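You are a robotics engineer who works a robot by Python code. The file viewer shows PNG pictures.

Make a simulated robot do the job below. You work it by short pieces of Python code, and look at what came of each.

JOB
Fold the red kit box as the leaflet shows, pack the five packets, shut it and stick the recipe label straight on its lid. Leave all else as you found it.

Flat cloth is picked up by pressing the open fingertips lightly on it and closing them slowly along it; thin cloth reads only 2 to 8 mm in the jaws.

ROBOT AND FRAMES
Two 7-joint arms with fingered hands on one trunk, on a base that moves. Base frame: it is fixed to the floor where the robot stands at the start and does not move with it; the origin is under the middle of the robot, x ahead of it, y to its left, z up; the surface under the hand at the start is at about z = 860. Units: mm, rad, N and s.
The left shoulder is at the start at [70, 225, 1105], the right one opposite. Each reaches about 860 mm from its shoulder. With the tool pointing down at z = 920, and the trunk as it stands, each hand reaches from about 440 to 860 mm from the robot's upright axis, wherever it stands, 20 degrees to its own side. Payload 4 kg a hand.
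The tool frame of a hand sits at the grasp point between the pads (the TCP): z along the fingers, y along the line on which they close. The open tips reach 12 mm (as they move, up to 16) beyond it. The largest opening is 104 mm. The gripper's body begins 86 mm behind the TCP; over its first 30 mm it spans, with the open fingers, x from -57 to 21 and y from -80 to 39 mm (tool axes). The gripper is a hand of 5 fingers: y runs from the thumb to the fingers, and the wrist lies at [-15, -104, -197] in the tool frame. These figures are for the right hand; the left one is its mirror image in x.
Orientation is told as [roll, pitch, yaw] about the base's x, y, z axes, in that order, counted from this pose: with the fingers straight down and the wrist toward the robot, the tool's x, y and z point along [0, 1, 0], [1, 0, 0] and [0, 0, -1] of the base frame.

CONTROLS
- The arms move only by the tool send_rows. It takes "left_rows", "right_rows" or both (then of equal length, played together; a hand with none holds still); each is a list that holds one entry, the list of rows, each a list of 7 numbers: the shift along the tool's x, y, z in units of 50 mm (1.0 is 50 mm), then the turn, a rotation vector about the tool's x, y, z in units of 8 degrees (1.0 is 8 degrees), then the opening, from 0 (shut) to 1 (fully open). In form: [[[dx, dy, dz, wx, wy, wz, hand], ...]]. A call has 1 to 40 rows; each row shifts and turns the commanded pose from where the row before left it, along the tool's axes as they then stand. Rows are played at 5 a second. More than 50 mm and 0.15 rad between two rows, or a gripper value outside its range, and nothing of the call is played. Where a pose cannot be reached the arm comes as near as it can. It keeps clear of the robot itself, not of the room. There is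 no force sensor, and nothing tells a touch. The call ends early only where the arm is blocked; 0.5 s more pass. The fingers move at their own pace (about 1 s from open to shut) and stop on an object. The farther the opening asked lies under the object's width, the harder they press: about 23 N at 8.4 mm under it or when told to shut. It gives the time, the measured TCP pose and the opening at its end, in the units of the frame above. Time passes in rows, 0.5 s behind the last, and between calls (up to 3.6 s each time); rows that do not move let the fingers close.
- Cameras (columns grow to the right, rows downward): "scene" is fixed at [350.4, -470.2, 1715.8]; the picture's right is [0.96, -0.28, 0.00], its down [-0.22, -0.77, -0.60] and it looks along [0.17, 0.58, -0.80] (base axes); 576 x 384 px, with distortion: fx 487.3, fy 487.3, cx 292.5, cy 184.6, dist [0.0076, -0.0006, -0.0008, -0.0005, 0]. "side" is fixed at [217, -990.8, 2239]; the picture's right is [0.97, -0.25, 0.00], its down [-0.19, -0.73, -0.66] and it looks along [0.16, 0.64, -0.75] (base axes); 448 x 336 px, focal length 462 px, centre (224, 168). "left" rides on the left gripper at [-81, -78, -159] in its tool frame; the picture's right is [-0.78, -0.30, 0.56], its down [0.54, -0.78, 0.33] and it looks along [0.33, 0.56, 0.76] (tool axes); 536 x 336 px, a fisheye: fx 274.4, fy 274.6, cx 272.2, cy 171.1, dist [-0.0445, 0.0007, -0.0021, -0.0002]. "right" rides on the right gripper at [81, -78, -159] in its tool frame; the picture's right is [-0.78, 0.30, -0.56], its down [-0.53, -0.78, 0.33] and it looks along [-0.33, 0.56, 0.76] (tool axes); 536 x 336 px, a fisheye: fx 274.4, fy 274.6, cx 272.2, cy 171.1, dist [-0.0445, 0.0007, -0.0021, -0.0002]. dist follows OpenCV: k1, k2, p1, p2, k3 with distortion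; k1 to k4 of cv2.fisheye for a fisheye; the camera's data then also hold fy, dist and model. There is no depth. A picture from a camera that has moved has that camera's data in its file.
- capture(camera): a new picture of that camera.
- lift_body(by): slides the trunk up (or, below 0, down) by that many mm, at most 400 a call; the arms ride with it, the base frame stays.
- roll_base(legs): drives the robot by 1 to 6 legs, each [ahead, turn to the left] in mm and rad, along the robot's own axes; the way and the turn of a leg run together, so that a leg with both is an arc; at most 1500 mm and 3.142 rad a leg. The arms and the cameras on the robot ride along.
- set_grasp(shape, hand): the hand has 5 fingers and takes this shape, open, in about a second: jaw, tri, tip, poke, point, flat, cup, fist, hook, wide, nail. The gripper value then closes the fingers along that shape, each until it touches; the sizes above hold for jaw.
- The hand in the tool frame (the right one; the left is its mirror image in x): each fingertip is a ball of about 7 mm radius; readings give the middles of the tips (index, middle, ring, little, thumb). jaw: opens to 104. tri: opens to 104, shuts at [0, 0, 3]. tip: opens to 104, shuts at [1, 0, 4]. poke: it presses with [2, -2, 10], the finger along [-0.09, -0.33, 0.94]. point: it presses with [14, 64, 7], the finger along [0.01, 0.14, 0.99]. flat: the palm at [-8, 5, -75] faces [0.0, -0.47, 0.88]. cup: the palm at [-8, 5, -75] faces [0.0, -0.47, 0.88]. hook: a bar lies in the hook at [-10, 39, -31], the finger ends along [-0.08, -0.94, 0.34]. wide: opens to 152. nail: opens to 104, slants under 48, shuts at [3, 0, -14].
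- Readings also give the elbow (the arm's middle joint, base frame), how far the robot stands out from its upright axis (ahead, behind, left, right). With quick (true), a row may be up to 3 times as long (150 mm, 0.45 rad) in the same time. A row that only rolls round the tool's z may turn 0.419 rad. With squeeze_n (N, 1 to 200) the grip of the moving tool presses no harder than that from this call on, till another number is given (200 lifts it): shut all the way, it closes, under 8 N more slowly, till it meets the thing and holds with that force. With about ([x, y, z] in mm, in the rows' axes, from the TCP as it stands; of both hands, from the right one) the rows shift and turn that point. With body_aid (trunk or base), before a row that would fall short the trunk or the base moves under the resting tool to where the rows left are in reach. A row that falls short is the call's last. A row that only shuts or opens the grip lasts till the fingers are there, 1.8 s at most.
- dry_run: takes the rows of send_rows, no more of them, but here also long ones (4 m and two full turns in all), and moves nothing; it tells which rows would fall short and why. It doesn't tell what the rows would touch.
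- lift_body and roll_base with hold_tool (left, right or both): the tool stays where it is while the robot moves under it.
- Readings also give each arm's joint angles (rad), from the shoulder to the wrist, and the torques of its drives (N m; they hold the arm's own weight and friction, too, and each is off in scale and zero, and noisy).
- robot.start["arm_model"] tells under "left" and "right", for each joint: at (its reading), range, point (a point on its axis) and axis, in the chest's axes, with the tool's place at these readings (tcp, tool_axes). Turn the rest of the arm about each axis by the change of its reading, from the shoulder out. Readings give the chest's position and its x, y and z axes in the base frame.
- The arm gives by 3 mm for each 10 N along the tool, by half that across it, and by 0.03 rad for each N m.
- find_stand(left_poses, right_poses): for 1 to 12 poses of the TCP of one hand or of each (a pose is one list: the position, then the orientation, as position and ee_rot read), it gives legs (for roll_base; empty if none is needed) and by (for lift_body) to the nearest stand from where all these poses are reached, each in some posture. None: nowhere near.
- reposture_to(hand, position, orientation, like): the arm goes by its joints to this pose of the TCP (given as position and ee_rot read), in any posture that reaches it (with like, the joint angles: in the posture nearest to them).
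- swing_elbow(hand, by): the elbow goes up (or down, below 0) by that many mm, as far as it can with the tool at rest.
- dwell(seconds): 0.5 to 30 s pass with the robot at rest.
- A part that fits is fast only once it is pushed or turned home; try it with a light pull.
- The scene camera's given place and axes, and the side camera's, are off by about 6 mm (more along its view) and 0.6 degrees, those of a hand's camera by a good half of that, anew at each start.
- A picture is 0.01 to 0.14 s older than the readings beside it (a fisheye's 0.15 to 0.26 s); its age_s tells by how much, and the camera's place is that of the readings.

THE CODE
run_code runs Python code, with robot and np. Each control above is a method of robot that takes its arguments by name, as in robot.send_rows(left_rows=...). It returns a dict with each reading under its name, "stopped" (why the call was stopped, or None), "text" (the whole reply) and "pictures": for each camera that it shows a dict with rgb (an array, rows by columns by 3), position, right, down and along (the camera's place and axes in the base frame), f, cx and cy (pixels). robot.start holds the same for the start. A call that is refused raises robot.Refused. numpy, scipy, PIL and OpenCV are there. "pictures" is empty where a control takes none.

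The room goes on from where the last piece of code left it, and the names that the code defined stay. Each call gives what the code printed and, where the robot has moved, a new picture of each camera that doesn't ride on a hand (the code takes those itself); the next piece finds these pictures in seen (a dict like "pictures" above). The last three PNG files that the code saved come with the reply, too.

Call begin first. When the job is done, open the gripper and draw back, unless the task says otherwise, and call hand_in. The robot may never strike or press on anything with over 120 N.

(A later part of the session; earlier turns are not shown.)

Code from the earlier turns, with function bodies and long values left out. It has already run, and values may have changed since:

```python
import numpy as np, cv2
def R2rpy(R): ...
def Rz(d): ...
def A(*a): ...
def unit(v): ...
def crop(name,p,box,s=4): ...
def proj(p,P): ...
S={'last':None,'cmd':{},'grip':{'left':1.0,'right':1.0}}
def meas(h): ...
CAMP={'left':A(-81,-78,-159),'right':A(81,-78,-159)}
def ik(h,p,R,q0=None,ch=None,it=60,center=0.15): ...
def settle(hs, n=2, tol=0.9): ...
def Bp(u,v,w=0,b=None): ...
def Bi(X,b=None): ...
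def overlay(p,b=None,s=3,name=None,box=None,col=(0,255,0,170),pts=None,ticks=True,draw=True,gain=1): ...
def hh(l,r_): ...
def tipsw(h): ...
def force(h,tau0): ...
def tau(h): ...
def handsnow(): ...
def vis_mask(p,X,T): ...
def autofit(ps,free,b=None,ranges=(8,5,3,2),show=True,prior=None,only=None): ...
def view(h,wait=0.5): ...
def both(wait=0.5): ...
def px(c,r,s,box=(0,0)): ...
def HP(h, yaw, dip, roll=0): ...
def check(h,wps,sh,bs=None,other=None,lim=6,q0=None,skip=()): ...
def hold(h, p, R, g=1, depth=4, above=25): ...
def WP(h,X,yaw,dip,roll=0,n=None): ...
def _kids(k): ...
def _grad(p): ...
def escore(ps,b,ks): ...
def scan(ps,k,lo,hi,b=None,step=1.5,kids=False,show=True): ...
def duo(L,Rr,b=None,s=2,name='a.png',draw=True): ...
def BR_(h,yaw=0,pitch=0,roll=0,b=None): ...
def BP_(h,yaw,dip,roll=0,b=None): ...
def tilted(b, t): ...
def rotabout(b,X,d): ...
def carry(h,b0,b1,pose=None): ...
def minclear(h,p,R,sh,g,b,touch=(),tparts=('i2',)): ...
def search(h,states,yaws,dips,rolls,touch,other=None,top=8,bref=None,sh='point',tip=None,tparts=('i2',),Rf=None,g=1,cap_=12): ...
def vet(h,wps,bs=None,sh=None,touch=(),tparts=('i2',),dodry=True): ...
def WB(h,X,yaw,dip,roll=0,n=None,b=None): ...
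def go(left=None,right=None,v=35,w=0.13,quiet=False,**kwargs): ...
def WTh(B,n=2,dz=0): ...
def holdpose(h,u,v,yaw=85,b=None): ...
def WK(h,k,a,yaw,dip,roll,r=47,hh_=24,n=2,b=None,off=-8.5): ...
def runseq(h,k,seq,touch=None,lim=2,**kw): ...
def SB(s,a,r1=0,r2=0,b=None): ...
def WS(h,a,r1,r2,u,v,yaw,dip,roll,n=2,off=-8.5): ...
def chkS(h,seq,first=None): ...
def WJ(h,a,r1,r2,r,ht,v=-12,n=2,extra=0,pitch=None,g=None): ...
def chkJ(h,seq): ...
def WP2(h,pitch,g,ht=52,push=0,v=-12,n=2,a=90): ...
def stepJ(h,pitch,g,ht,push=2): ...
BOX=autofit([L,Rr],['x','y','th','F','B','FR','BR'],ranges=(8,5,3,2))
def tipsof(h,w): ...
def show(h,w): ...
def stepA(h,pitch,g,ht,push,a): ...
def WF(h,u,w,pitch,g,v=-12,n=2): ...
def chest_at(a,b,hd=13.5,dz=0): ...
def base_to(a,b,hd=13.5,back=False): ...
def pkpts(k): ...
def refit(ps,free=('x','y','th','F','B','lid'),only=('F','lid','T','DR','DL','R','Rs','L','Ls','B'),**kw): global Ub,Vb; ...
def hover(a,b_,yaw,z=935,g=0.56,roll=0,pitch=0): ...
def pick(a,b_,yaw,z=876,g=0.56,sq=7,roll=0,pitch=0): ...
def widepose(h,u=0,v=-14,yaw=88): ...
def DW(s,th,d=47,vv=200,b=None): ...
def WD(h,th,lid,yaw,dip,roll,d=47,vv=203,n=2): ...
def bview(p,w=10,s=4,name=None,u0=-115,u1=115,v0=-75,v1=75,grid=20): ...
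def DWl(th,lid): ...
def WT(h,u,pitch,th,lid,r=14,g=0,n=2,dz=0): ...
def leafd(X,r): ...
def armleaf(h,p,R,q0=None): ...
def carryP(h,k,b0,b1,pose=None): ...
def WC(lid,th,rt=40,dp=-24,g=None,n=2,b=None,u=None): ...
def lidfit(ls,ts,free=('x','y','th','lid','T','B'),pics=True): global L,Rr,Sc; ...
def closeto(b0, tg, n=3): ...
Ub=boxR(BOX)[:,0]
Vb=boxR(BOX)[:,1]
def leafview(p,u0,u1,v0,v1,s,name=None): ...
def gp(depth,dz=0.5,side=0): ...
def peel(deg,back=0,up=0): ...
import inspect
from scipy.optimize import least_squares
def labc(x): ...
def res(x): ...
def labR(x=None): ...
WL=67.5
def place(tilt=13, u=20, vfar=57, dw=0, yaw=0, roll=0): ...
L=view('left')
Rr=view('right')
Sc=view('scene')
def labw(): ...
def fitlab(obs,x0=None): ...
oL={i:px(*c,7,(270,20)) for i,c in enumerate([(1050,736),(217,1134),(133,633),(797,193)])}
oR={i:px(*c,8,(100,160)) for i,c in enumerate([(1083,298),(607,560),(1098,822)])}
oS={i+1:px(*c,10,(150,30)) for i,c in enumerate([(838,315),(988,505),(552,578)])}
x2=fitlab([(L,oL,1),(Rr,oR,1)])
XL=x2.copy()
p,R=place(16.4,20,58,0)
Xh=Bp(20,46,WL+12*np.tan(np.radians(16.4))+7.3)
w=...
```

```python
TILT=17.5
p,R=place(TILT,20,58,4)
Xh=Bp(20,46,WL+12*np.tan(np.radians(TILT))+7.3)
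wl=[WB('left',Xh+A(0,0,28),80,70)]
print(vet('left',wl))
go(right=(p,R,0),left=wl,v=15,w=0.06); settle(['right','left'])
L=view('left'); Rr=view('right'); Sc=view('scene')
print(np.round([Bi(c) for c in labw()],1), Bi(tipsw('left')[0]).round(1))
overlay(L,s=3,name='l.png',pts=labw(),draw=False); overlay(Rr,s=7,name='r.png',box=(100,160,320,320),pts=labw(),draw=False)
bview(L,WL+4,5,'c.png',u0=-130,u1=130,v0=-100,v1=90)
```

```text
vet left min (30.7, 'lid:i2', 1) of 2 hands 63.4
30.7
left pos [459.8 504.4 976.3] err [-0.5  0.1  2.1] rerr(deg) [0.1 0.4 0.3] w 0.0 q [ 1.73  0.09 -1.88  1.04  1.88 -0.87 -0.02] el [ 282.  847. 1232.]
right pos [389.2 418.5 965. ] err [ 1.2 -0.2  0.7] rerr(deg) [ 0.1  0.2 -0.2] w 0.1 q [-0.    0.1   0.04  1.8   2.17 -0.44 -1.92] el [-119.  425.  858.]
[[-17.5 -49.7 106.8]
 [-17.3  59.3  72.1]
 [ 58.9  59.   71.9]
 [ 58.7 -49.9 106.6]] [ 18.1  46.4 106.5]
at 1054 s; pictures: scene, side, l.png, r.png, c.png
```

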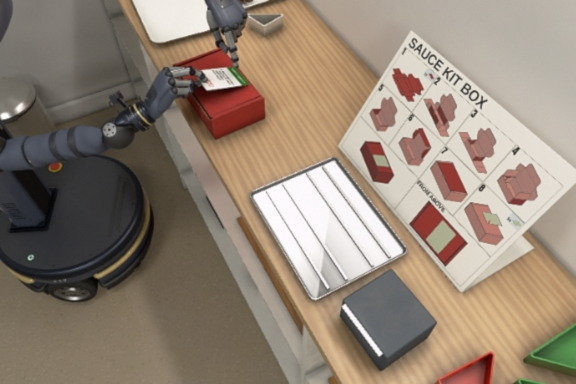

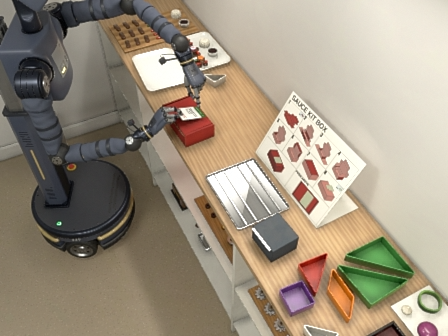

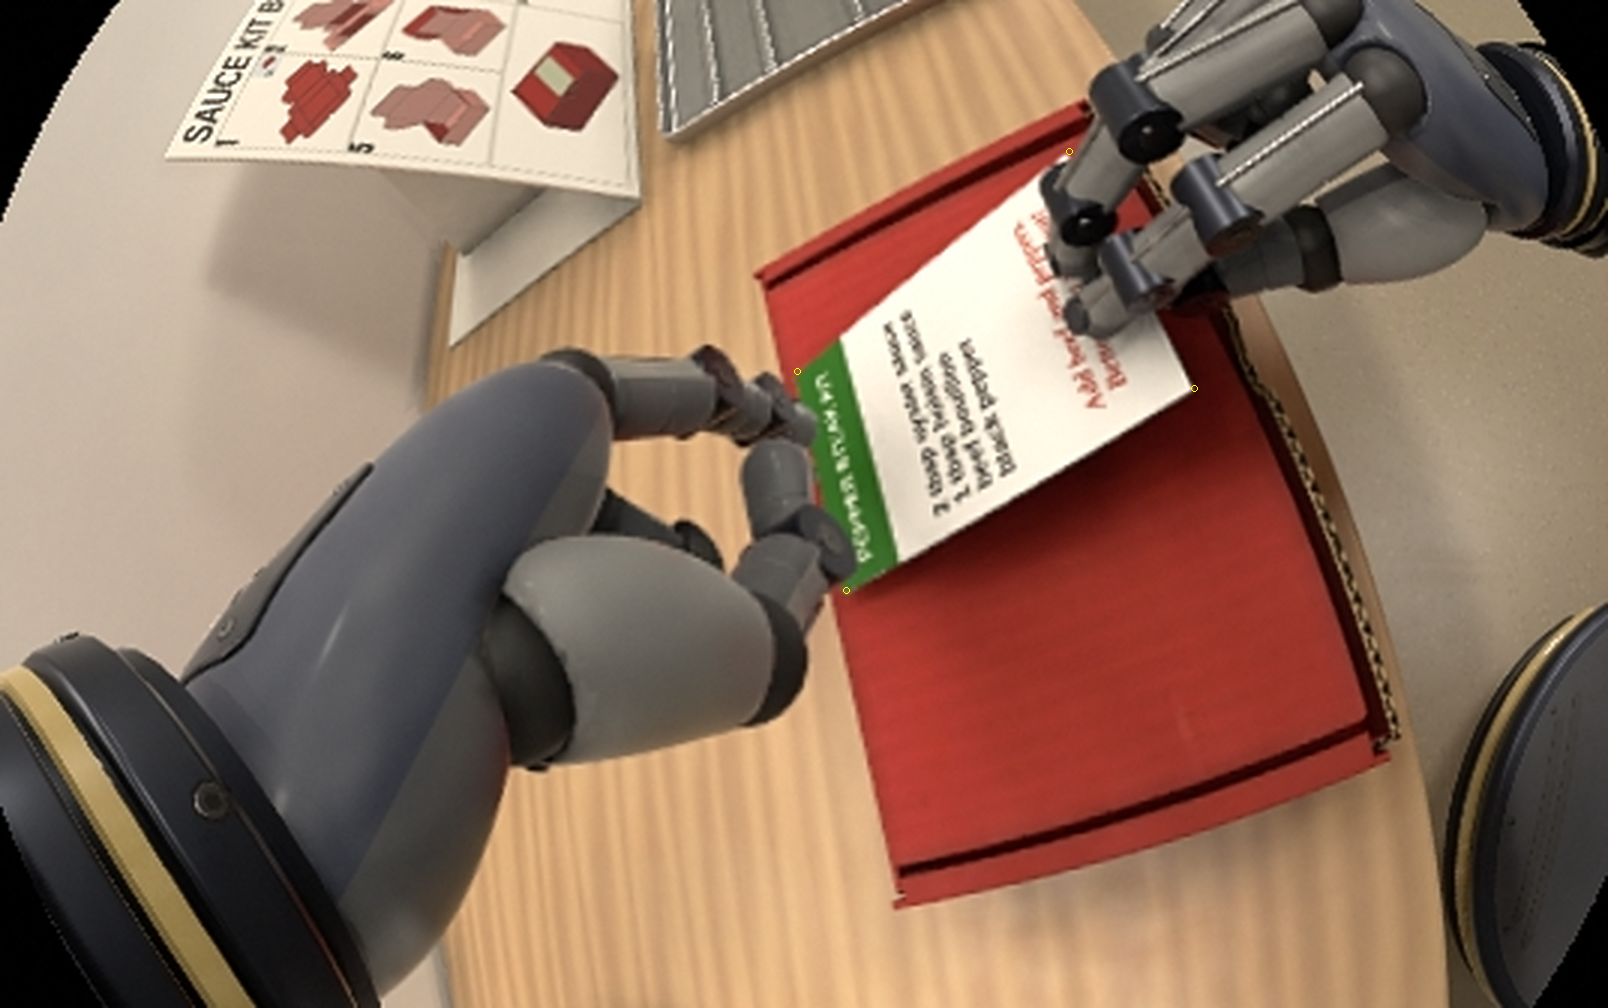

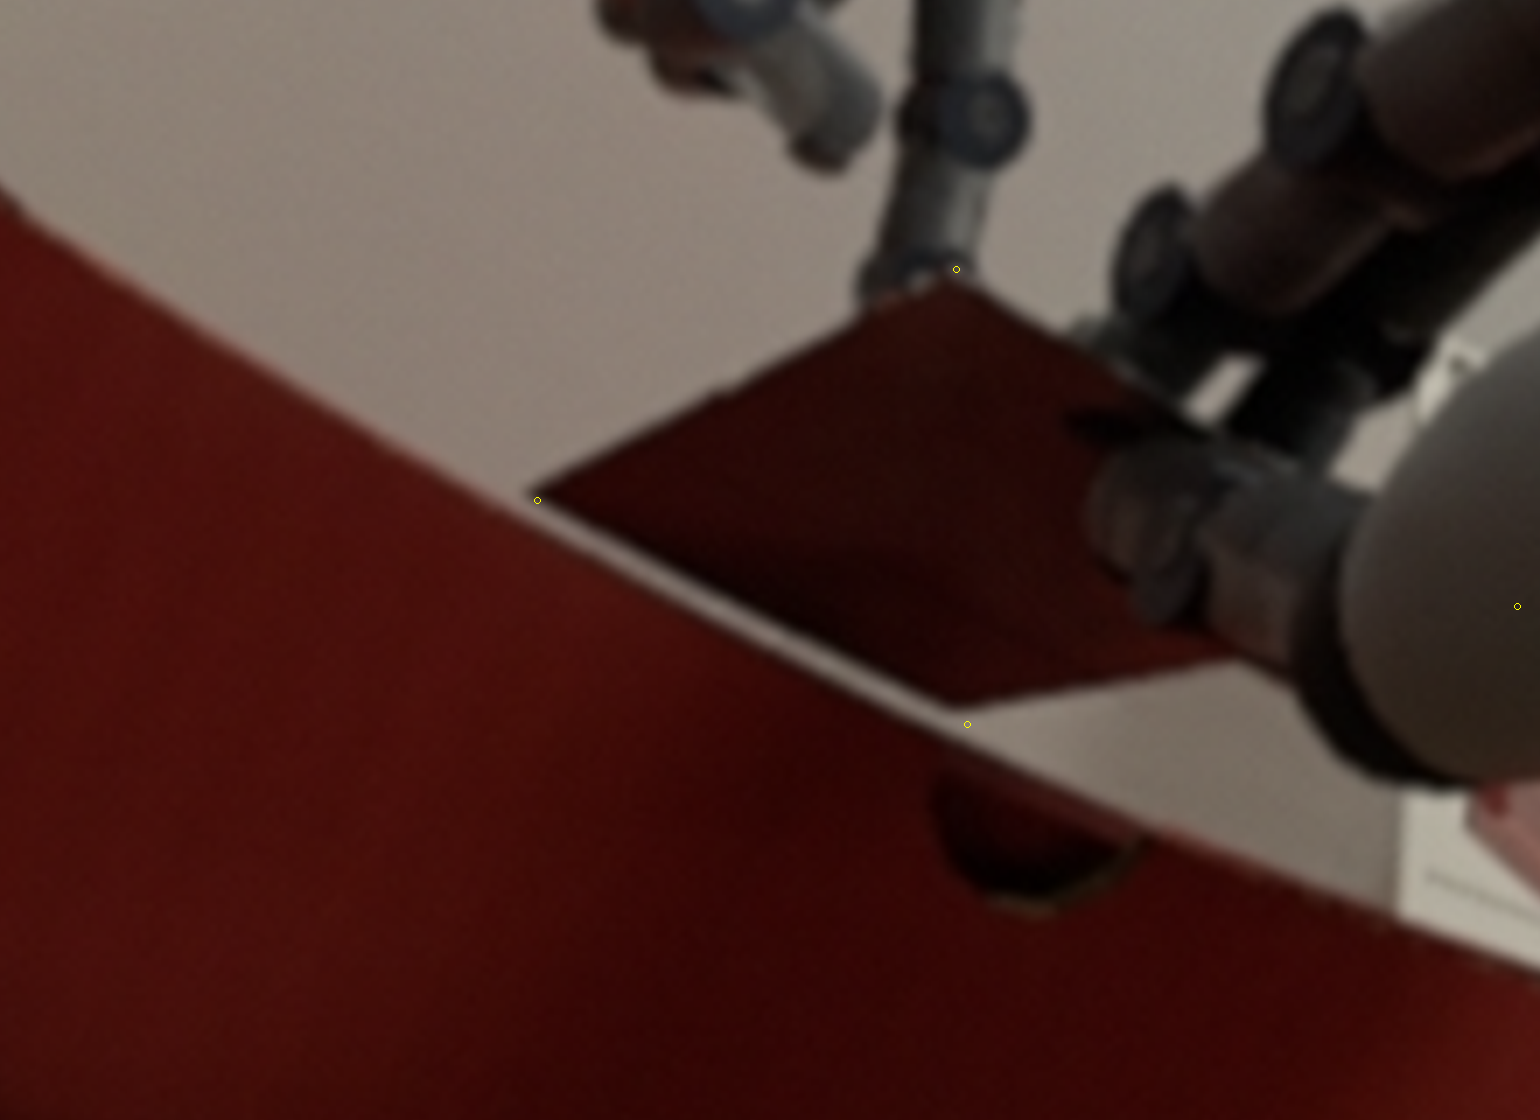

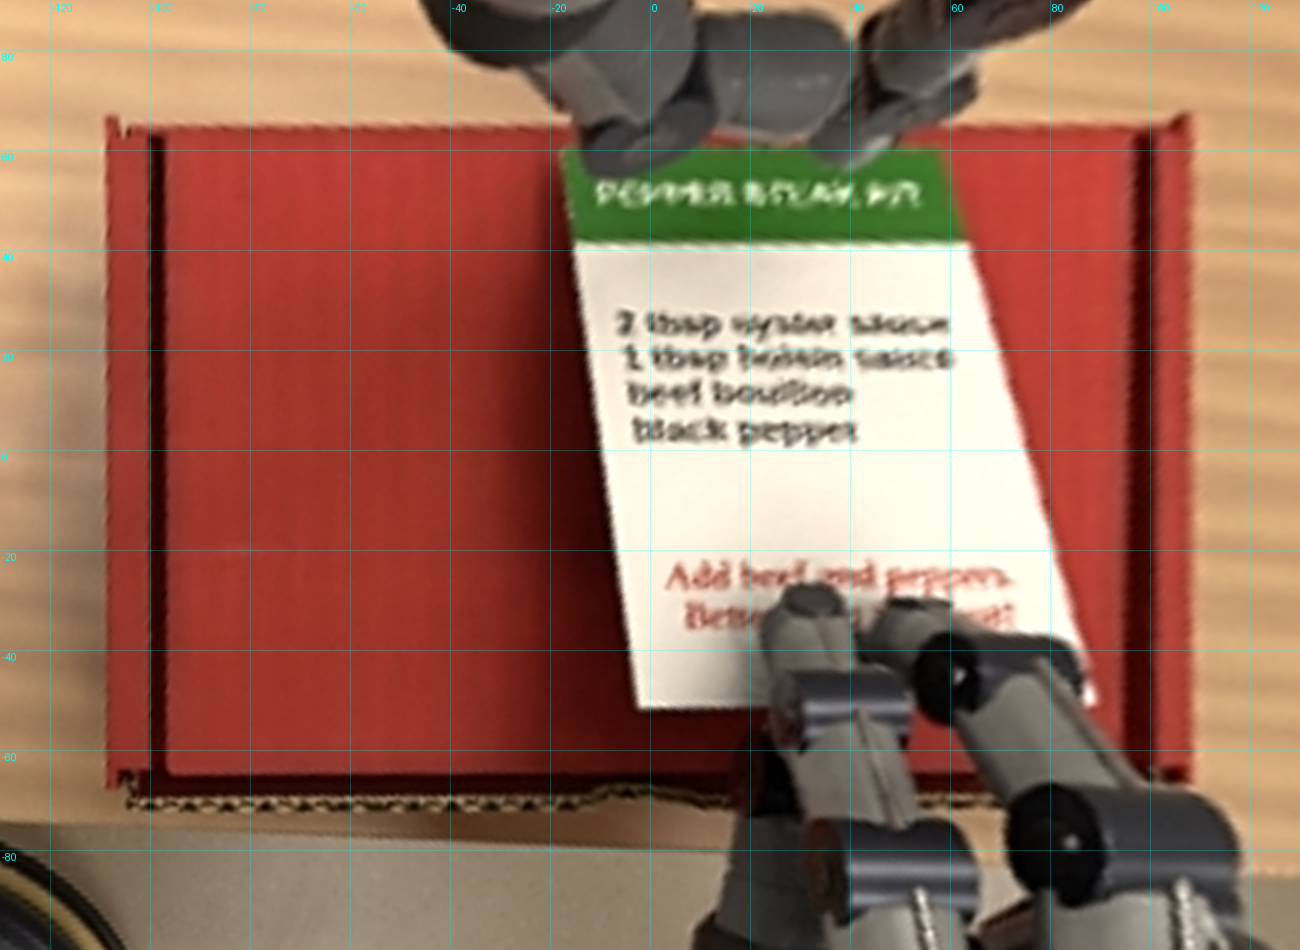

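```python
pc,Rc=S['cmd']['right']
pl,Rl_=S['cmd']['left']
go(right=[(pc-Vb*1.8+A(0,0,-1),Rc,0),(pc-Vb*1.8+A(0,0,-4.5),Rc,0)],left=[(pl+Ub*2+A(0,0,-12),Rl_,1),(pl+Ub*2+A(0,0,-22),Rl_,1)],v=6,w=0.06)
L=view('left'); Rr=view('right')
print(np.round([Bi(c) for c in labw()],1), Bi(tipsw('left')[0]).round(1))
overlay(L,s=3,name='l.png',pts=labw(),draw=False); overlay(Rr,s=7,name='r.png',box=(100,160,320,320),pts=labw(),draw=False)
bview(L,WL,5,'c.png',u0=-130,u1=130,v0=-100,v1=90)
```

```text
left pos [460.7 502.6 953.3] err [-0.1  0.2  1.1] rerr(deg) [0.1 0.4 0.3] w 0.0 q [ 1.7   0.07 -1.92  1.02  1.89 -0.82 -0.04] el [ 281.  844. 1220.]
right pos [386.2 417.8 959.9] err [-0.  -0.4  0.1] rerr(deg) [ 0.1  0.2 -0.2] w 0.1 q [-0.01  0.1   0.05  1.8   2.18 -0.45 -1.92] el [-120.  431.  856.]
[[-17.8 -52.8 101.7]
 [-17.6  56.1  67. ]
 [ 58.6  55.9  66.8]
 [ 58.4 -53.  101.5]] [20.6 45.7 84.6]
at 1056 s; pictures: scene, side, l.png, r.png, c.png
```

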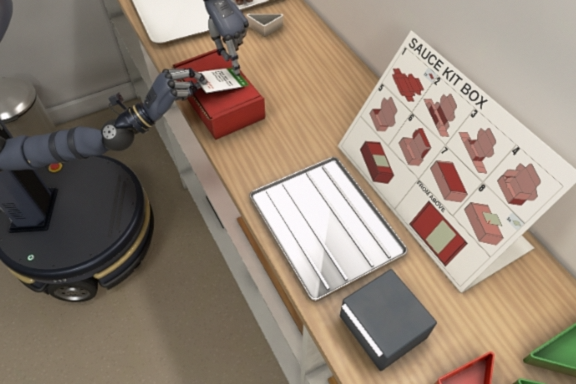

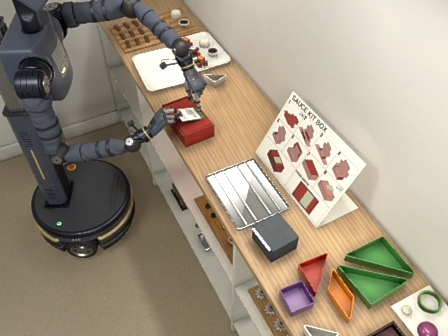

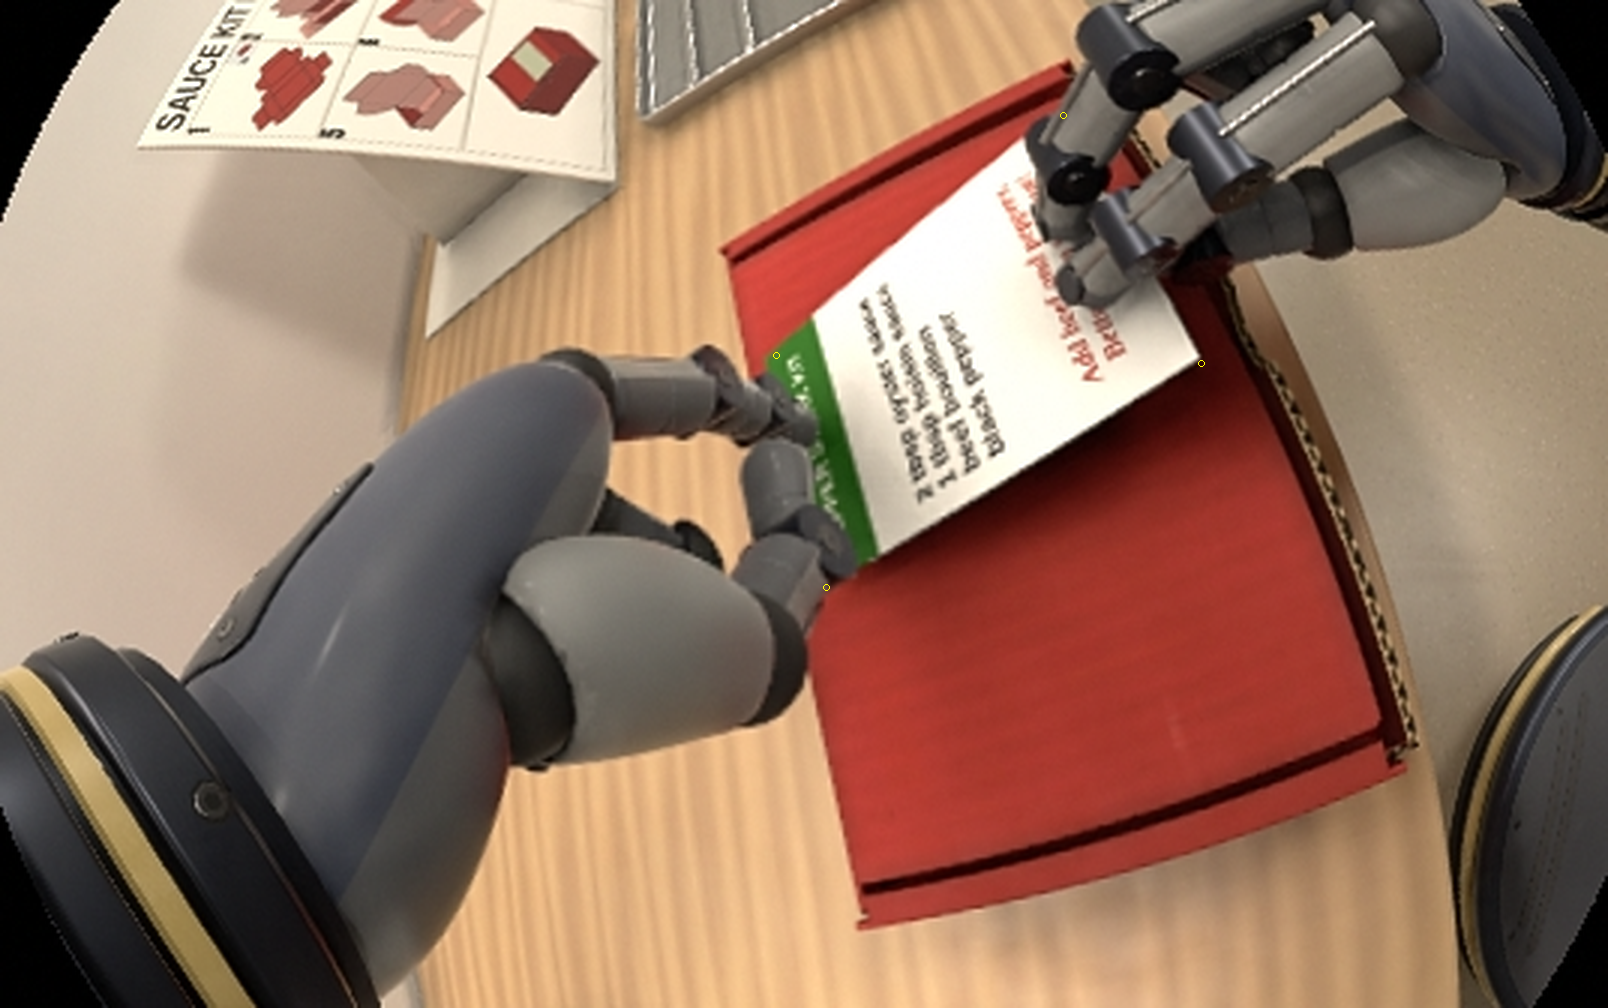

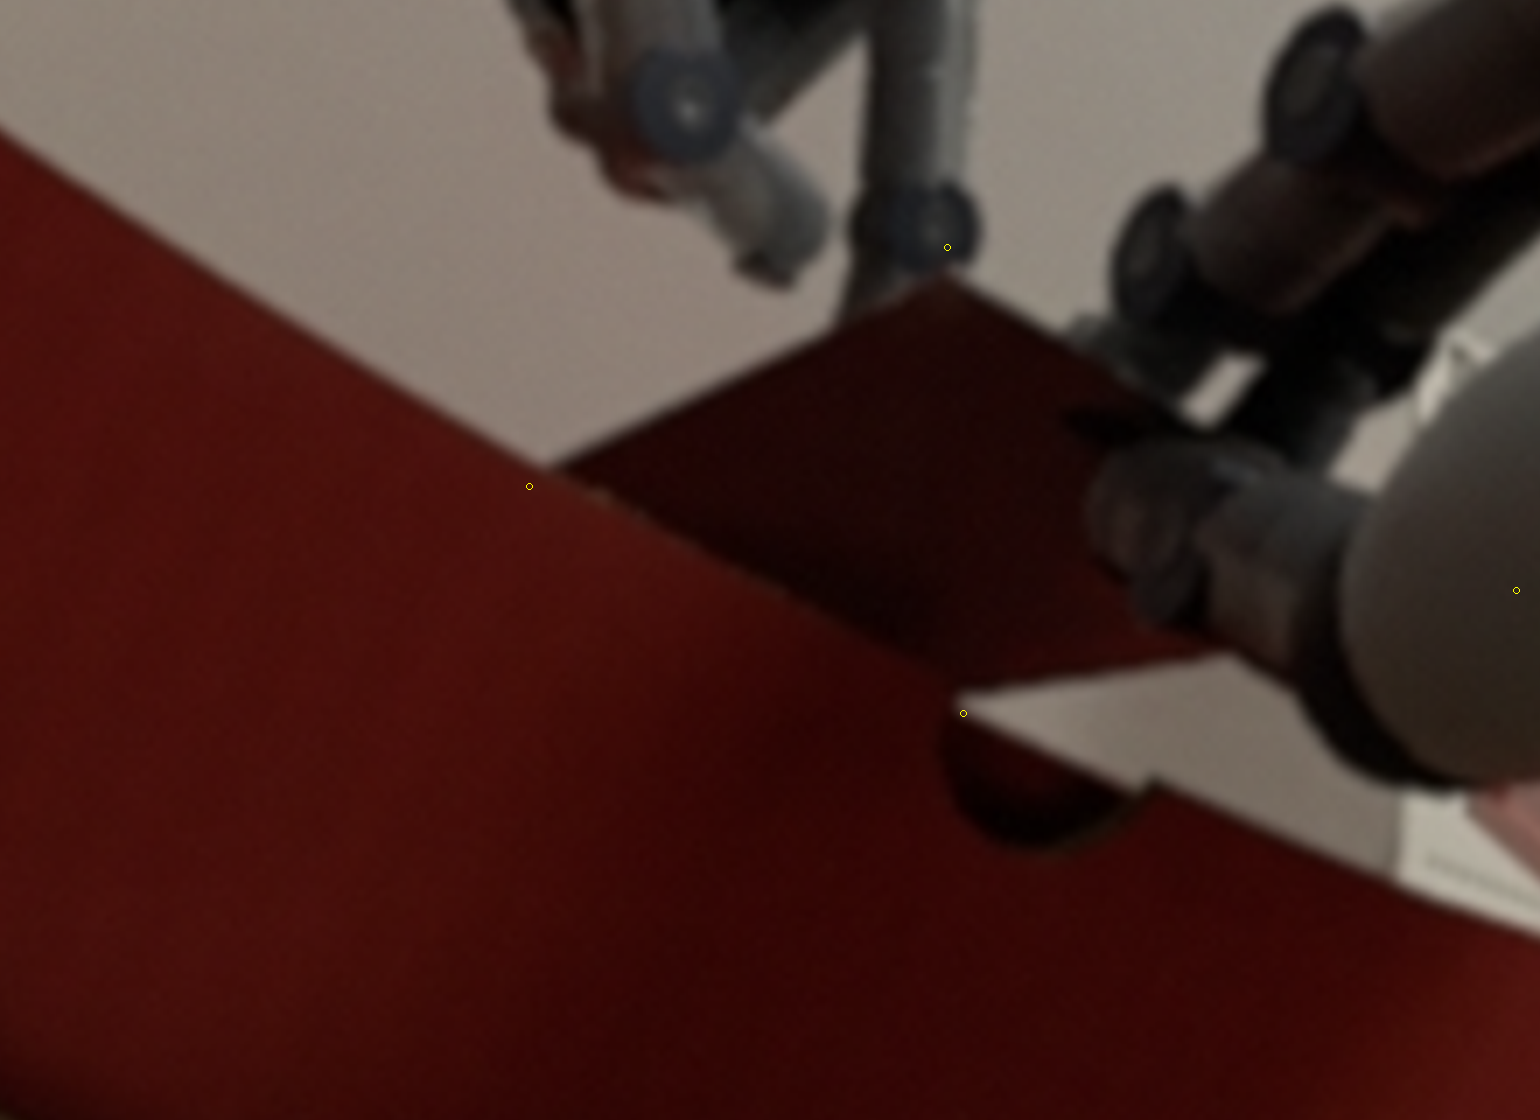

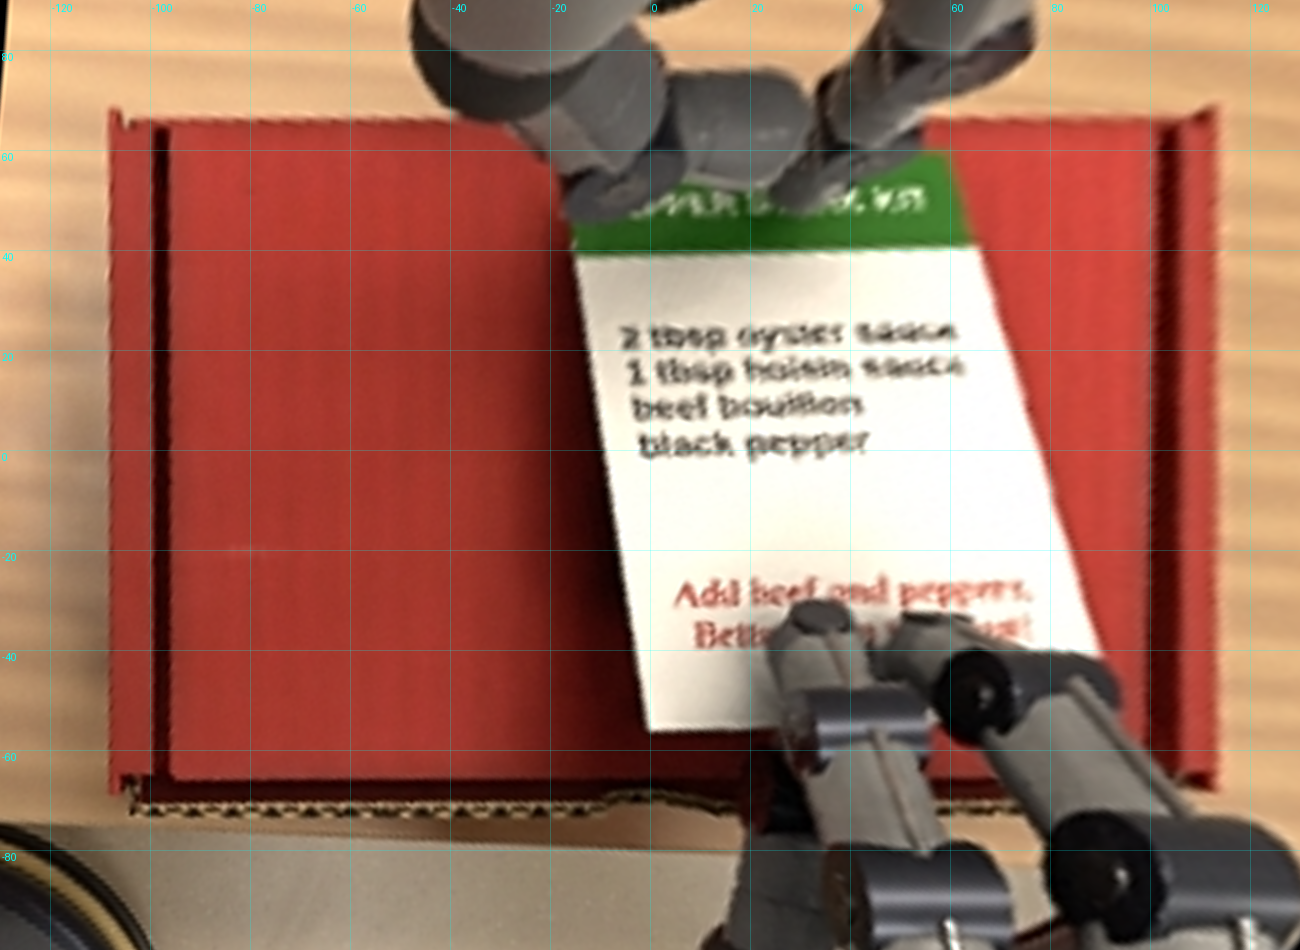

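```python
import cv2
from scipy.ndimage import gaussian_filter, map_coordinates
def edgefit(P_,w,p0,p1,ch,half=4,sign=1,n=25):
    # edge between p0 and p1 (u,v) in plane w; ch: weights on rgb; sign: gradient sign along left normal
    img=gaussian_filter(P_['rgb'].astype(float)@A(*ch),0.5)
    p0=A(*p0);p1=A(*p1); d=unit(p1-p0); nn=A(-d[1],d[0]); pts=[]
    ts=np.arange(-half,half+.01,0.1)
    for s_ in np.linspace(0,1,n):
        c=p0+(p1-p0)*s_
        X=np.array([Bp(*(c+nn*t),w) for t in ts]); uv=np.array(proj(P_,X)).reshape(-1,2)
        v=map_coordinates(img,[uv[:,1],uv[:,0]],order=3); g=sign*np.gradient(v); k=np.argmax(g)
        m=(np.abs(ts-ts[k])<1.2); gg=np.clip(g,0,None)*m
        pts.append(c+nn*(gg@ts/gg.sum()))
    pts=np.array(pts); s_=(pts-p0)@d; t=(pts-p0)@nn; k=np.polyfit(s_,t,1); rs=t-np.polyval(k,s_)
    ang=np.degrees(np.arctan2(d[1],d[0])+np.arctan(k[0]))
    return round(float(ang),2),pts.mean(0).round(1),round(float(rs.std()),2)
print('header',edgefit(L,WL,(-10,39.5),(60,40.5),(1,0,1),sign=-1))
print('near',edgefit(L,WL,(3,-56),(21,-56),(0,1,1),sign=1))
print('lid front',edgefit(L,WL,(-90,-65.5),(0,-65.5),(1,0,0),half=2.5,sign=1))
print('lid back L',edgefit(L,WL,(-92,66),(-48,66),(0,1,0),sign=1),'R',edgefit(L,WL,(60,66),(97,66),(0,1,0),sign=1))
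print('lid left',edgefit(L,WL,(-96,-55),(-96,55),(1,0,0),half=2.5,sign=-1))
print('lid right',edgefit(L,WL,(100,-30),(101,55),(1,0,0),half=3,sign=1))
```

```text
header (1.47, array([25. , 39.6]), 0.11)
near (0.83, array([ 12. , -55.9]), 0.06)
lid front (0.19, array([-45. , -65.7]), 0.05)
lid back L (0.07, array([-70. ,  66.4]), 0.12) R (0.47, array([78.5, 66.6]), 0.15)
lid left (90.16, array([-96.1,  -0. ]), 0.05)
lid right (88.75, array([100.4,  12.5]), 0.14)
at 1056 s; pictures: none, as the robot has not moved
```

```python
pc,Rc=S['cmd']['right']; piv=Bp(21,58,WL); Q=Rz(-0.8)
go(right=(piv+Q@(pc-piv)-Ub*0.5,Q@Rc,0,3),quiet=True)
L=view('left')
print('header',edgefit(L,WL,(-10,39.5),(60,40.5),(1,0,1),sign=-1),'near',edgefit(L,WL,(3,-56),(19,-56),(0,1,1),sign=1),'front',edgefit(L,WL,(-90,-65.5),(-5,-65.5),(1,0,0),half=2.5,sign=1))
t0=tau('left')
pl,Rl_=S['cmd']['left']
for dz in(-4,-6,-7.5):
    go(left=(pl+A(0,0,dz),Rl_,1,2),quiet=True)
    print(dz,Bi(tipsw('left')[0]).round(1),(meas('left')[0]-S['cmd']['left'][0]).round(1),np.round(force('left',t0),1))
L=view('left'); Rr=view('right')
print('header',edgefit(L,WL,(-5,39.5),(60,40.5),(1,0,1),sign=-1),'near',edgefit(L,WL,(3,-56),(19,-56),(0,1,1),sign=1))
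overlay(Rr,s=7,name='r.png',box=(100,160,320,320),pts=labw(),draw=False)
bview(L,WL,5,'c.png',u0=-130,u1=130,v0=-100,v1=90)
```

```text
header (-0.5, array([25. , 39.1]), 0.1) near (-0.53, array([ 11. , -55.4]), 0.03) front (0.13, array([-47.5, -65.6]), 0.07)
-4 [20.  46.6 79.4] [ 0.4  0.9 -0.1] [-0.3  0.9  0.4]
-6 [19.6 46.2 77.8] [-0.1  1.2  0.2] [-0.6  1.3  1.5]
-7.5 [19.2 47.2 79. ] [0.9 1.9 2.7] [ 0.3 -0.1  2.8]
header (-0.4, array([27.5, 40. ]), 0.09) near (-0.26, array([ 11. , -54.7]), 0.04)
at 1061 s; pictures: scene, side, r.png, c.png
```

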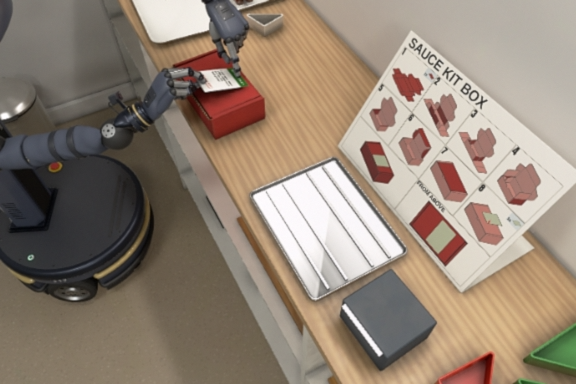

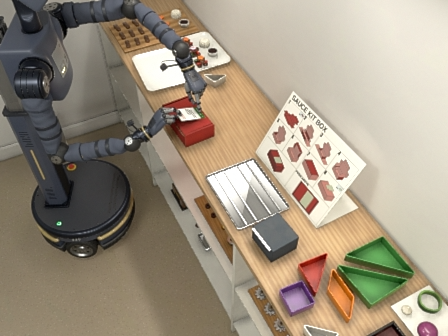

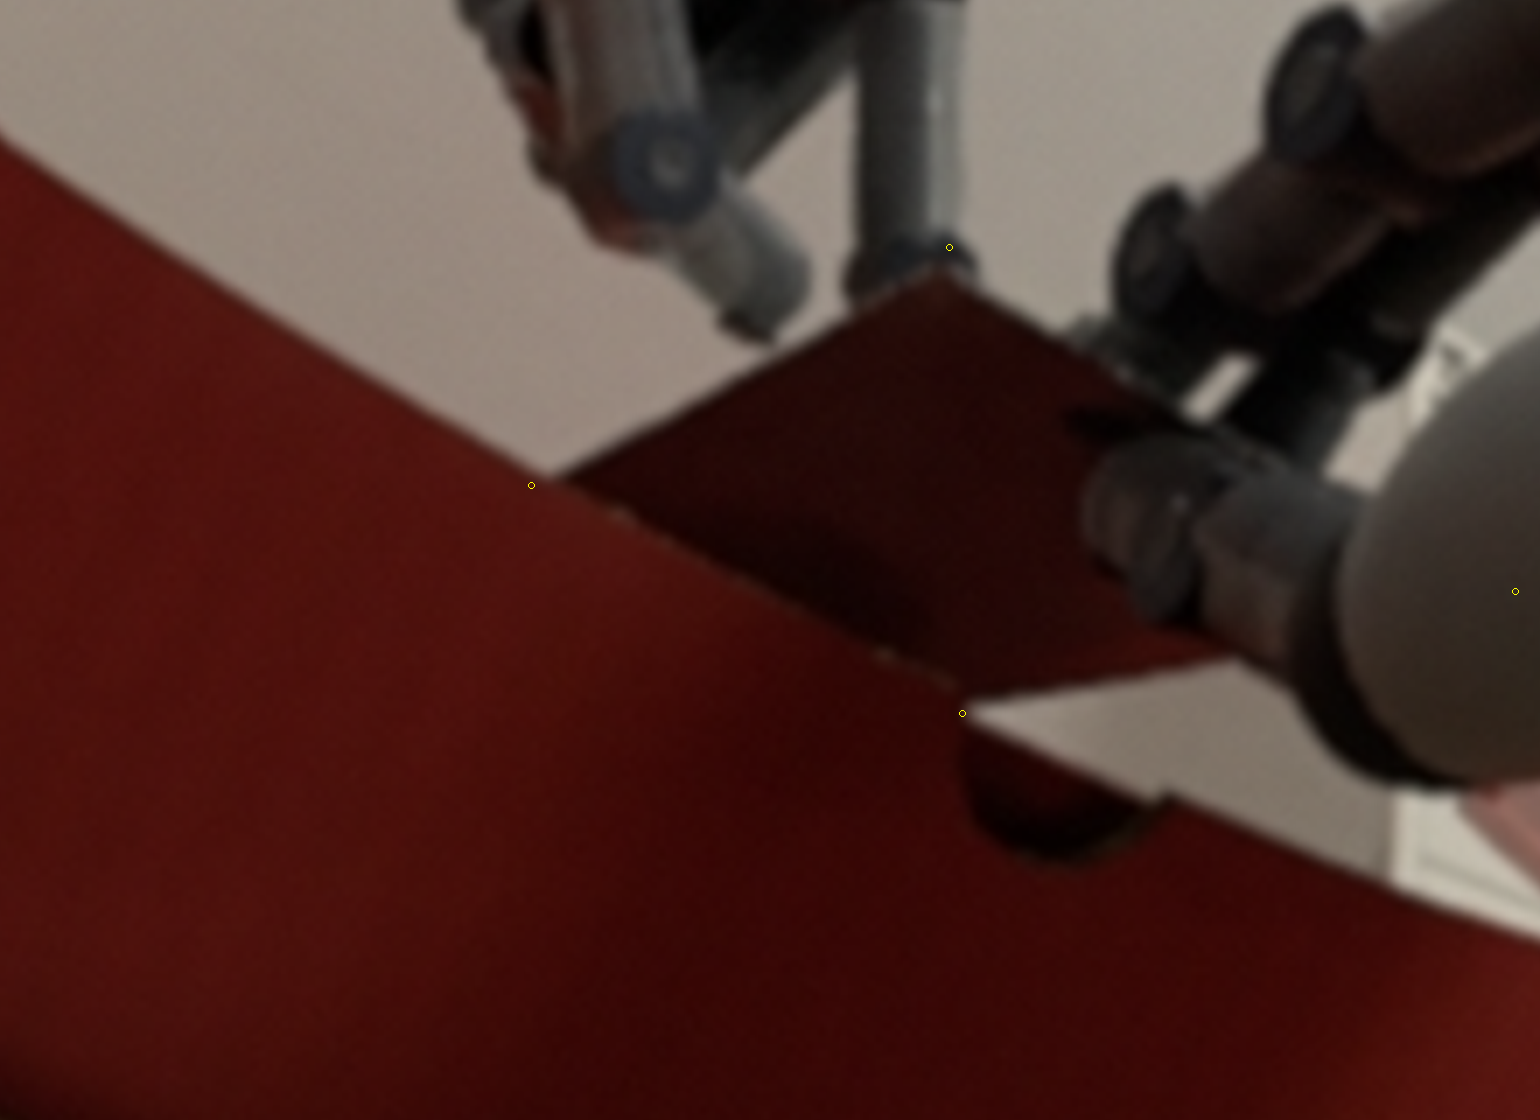

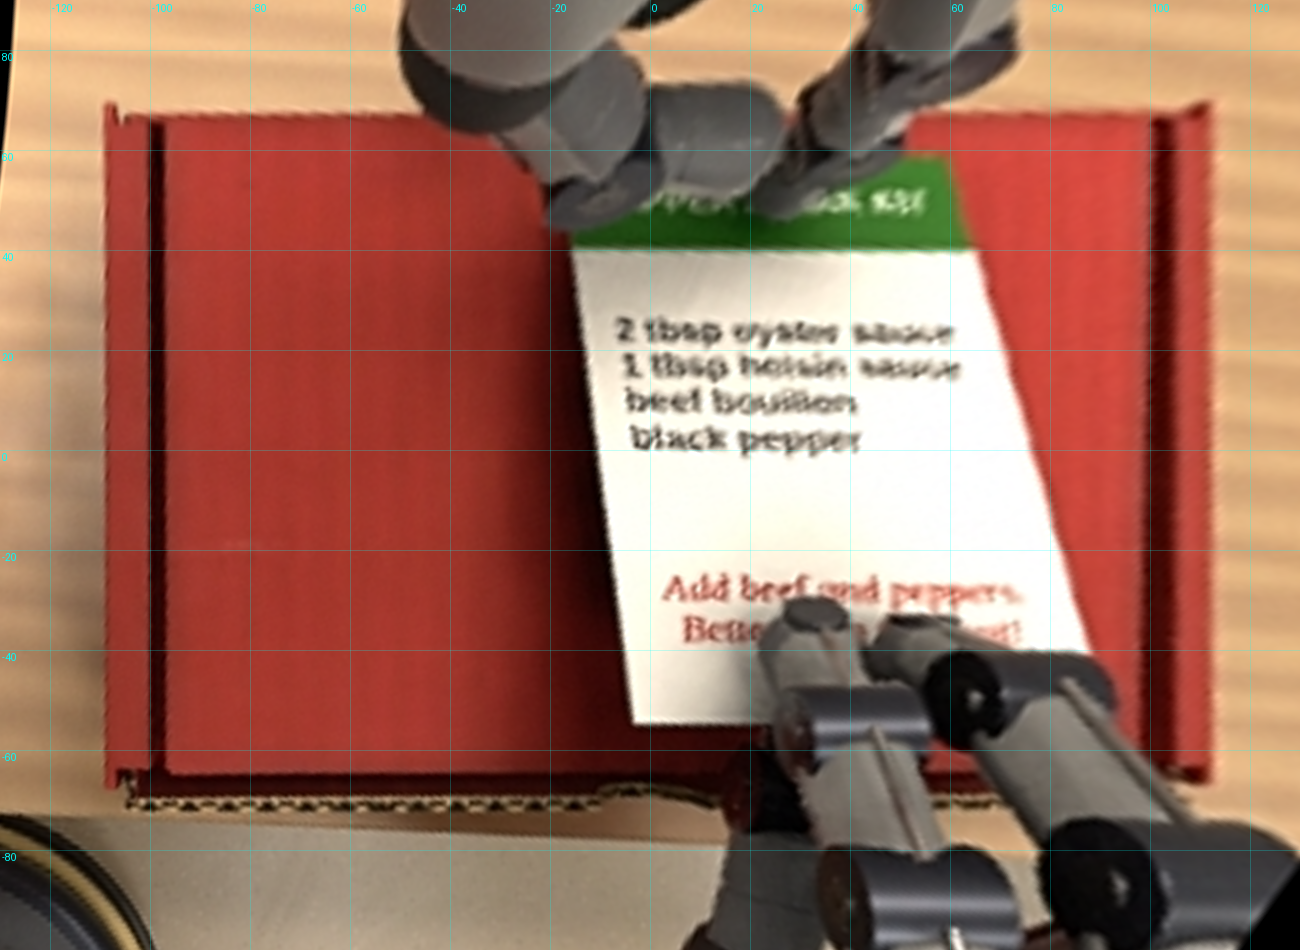

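```python
pl,Rl_=S['cmd']['left']; pc,Rc=S['cmd']['right']
go(left=(pl+A(0,0,-1.2),Rl_,1,2),quiet=True)
print(np.round(force('left',t0),1))
go(right=[(pc,Rc,0.09,1),(pc,Rc,0.09,3)],quiet=True)
print(np.round(force('left',t0),1),S['last']['right_gripper_width'],np.round([Bi(t) for t in tipsw('right')],1))
L=view('left'); Rr=view('right')
print('header',edgefit(L,WL,(-5,39.5),(60,40.5),(1,0,1),sign=-1))
overlay(Rr,s=7,name='r.png',box=(100,160,320,320),draw=False)
bview(L,WL,5,'c.png',u0=-130,u1=130,v0=-100,v1=90)
```

```text
[ 1.6 -0.9  3.3]
[ 1.7 -0.5  2.5] 7.6 [[   7.5  -39.3  108.4]
 [  25.4  -41.9  107.7]
 [  37.2 -112.4  109.7]
 [  48.4 -118.7  109.7]
 [  16.6  -45.9   86.3]]
header (-0.6, array([27.5, 38.9]), 0.1)
at 1065 s; pictures: scene, side, r.png, c.png
```

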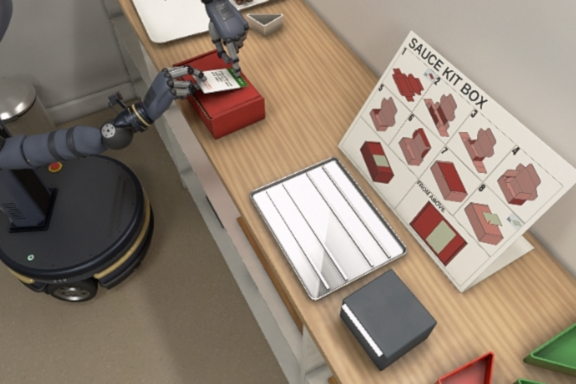

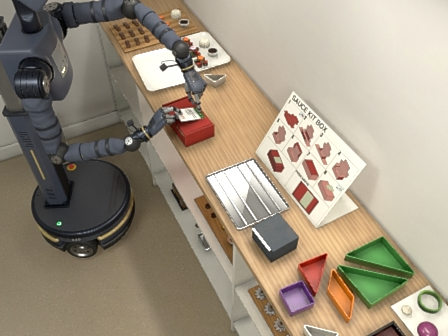

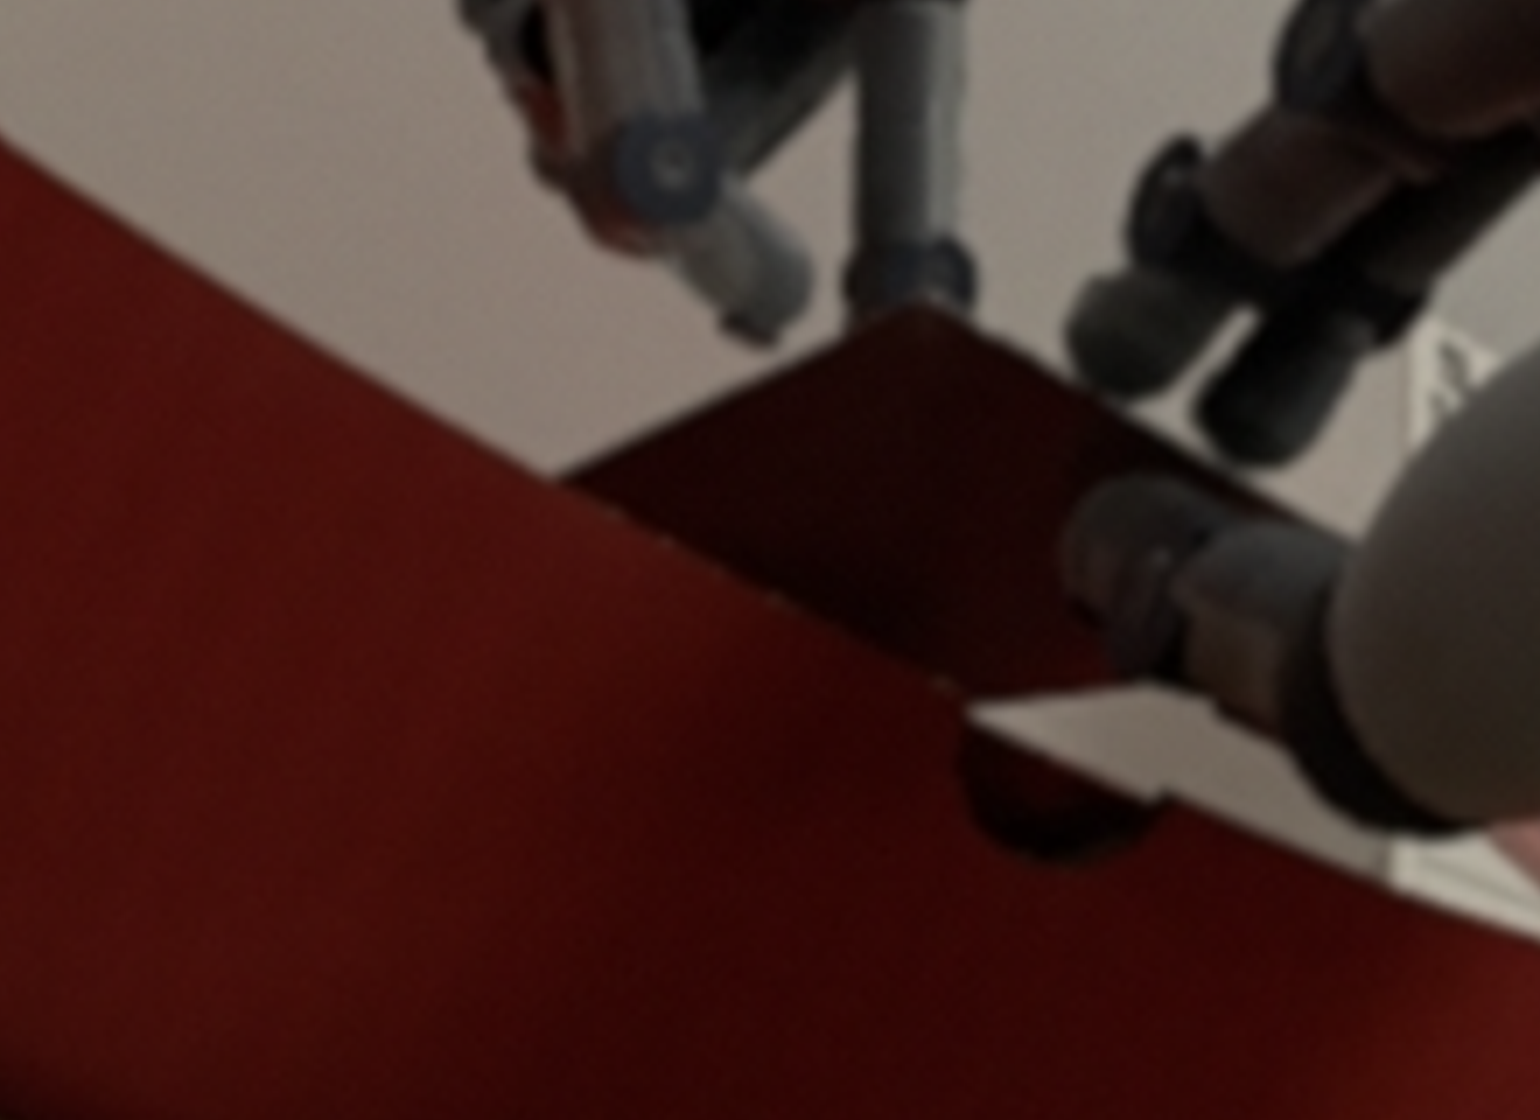

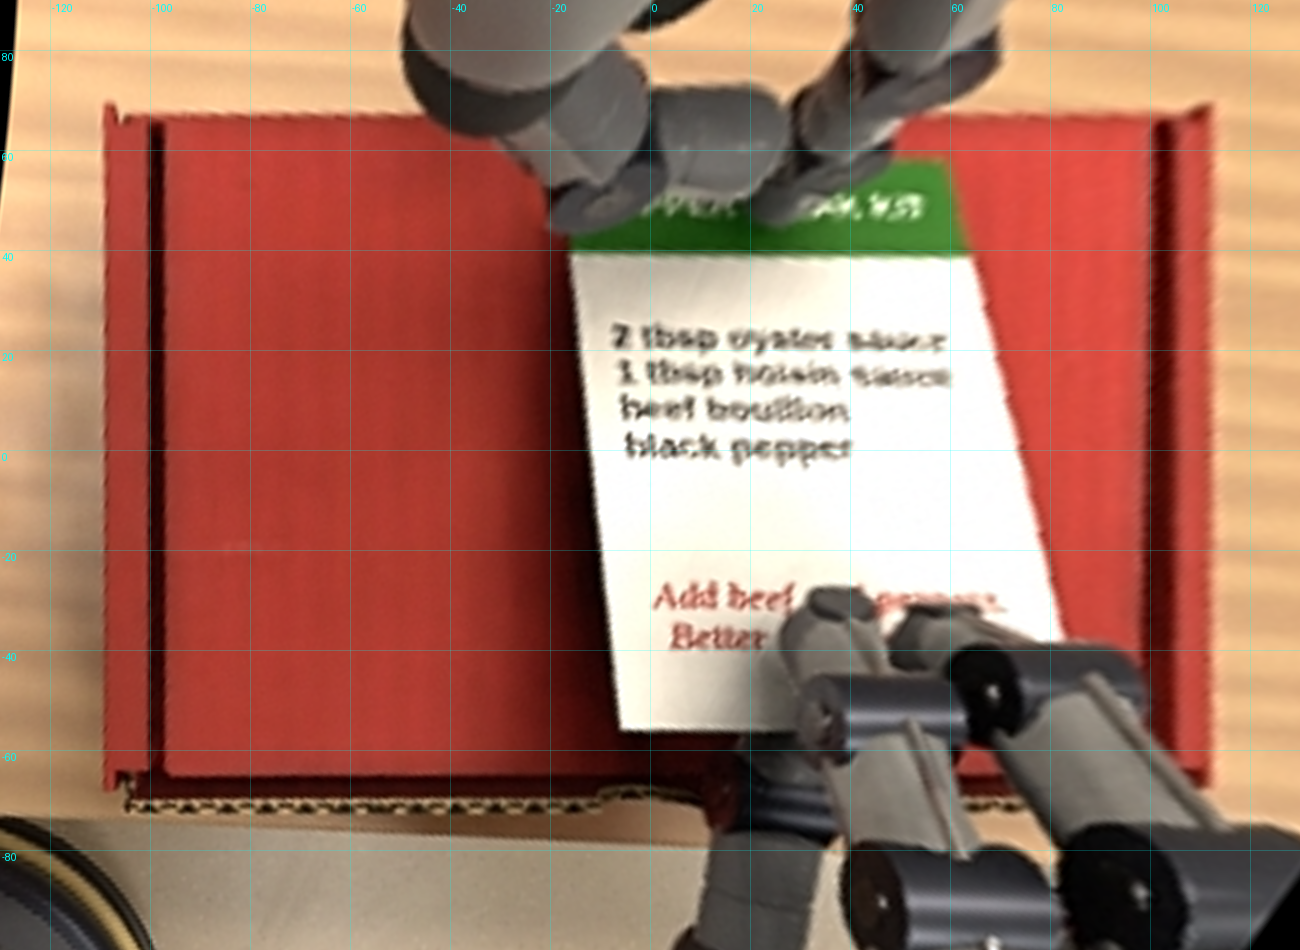

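```python
pl,Rl_=S['cmd']['left']; pc,Rc=S['cmd']['right']
go(right=[(pc-Vb*8+Ub*1.0,Rc,0.09,4),(pc-Vb*18+Ub*1.0,Rc,0.09,5),(pc-Vb*32+Ub*1.0+A(0,0,2),Rc,0.09,4)],
   left=[(pl+A(0,0,-0.3),Rl_,1,4),(pl+A(0,0,-1.5),Rl_,1,5),(pl+A(0,0,-2),Rl_,1,4)],quiet=True)
print(np.round(force('left',t0),1),Bi(tipsw('left')[0]).round(1),np.round([Bi(t) for t in tipsw('right')],1)[[0,4]])
L=view('left'); Rr=view('right')
overlay(Rr,s=7,name='r.png',box=(100,160,320,320),draw=False)
bview(L,WL,5,'c.png',u0=-130,u1=130,v0=-100,v1=90)
```

```text
[-0.1  1.1  1. ] [20.1 46.2 74.6] [[  7.3 -70.4 111.5]
 [ 15.8 -77.3  88.2]]
at 1069 s; pictures: scene, side, r.png, c.png
```

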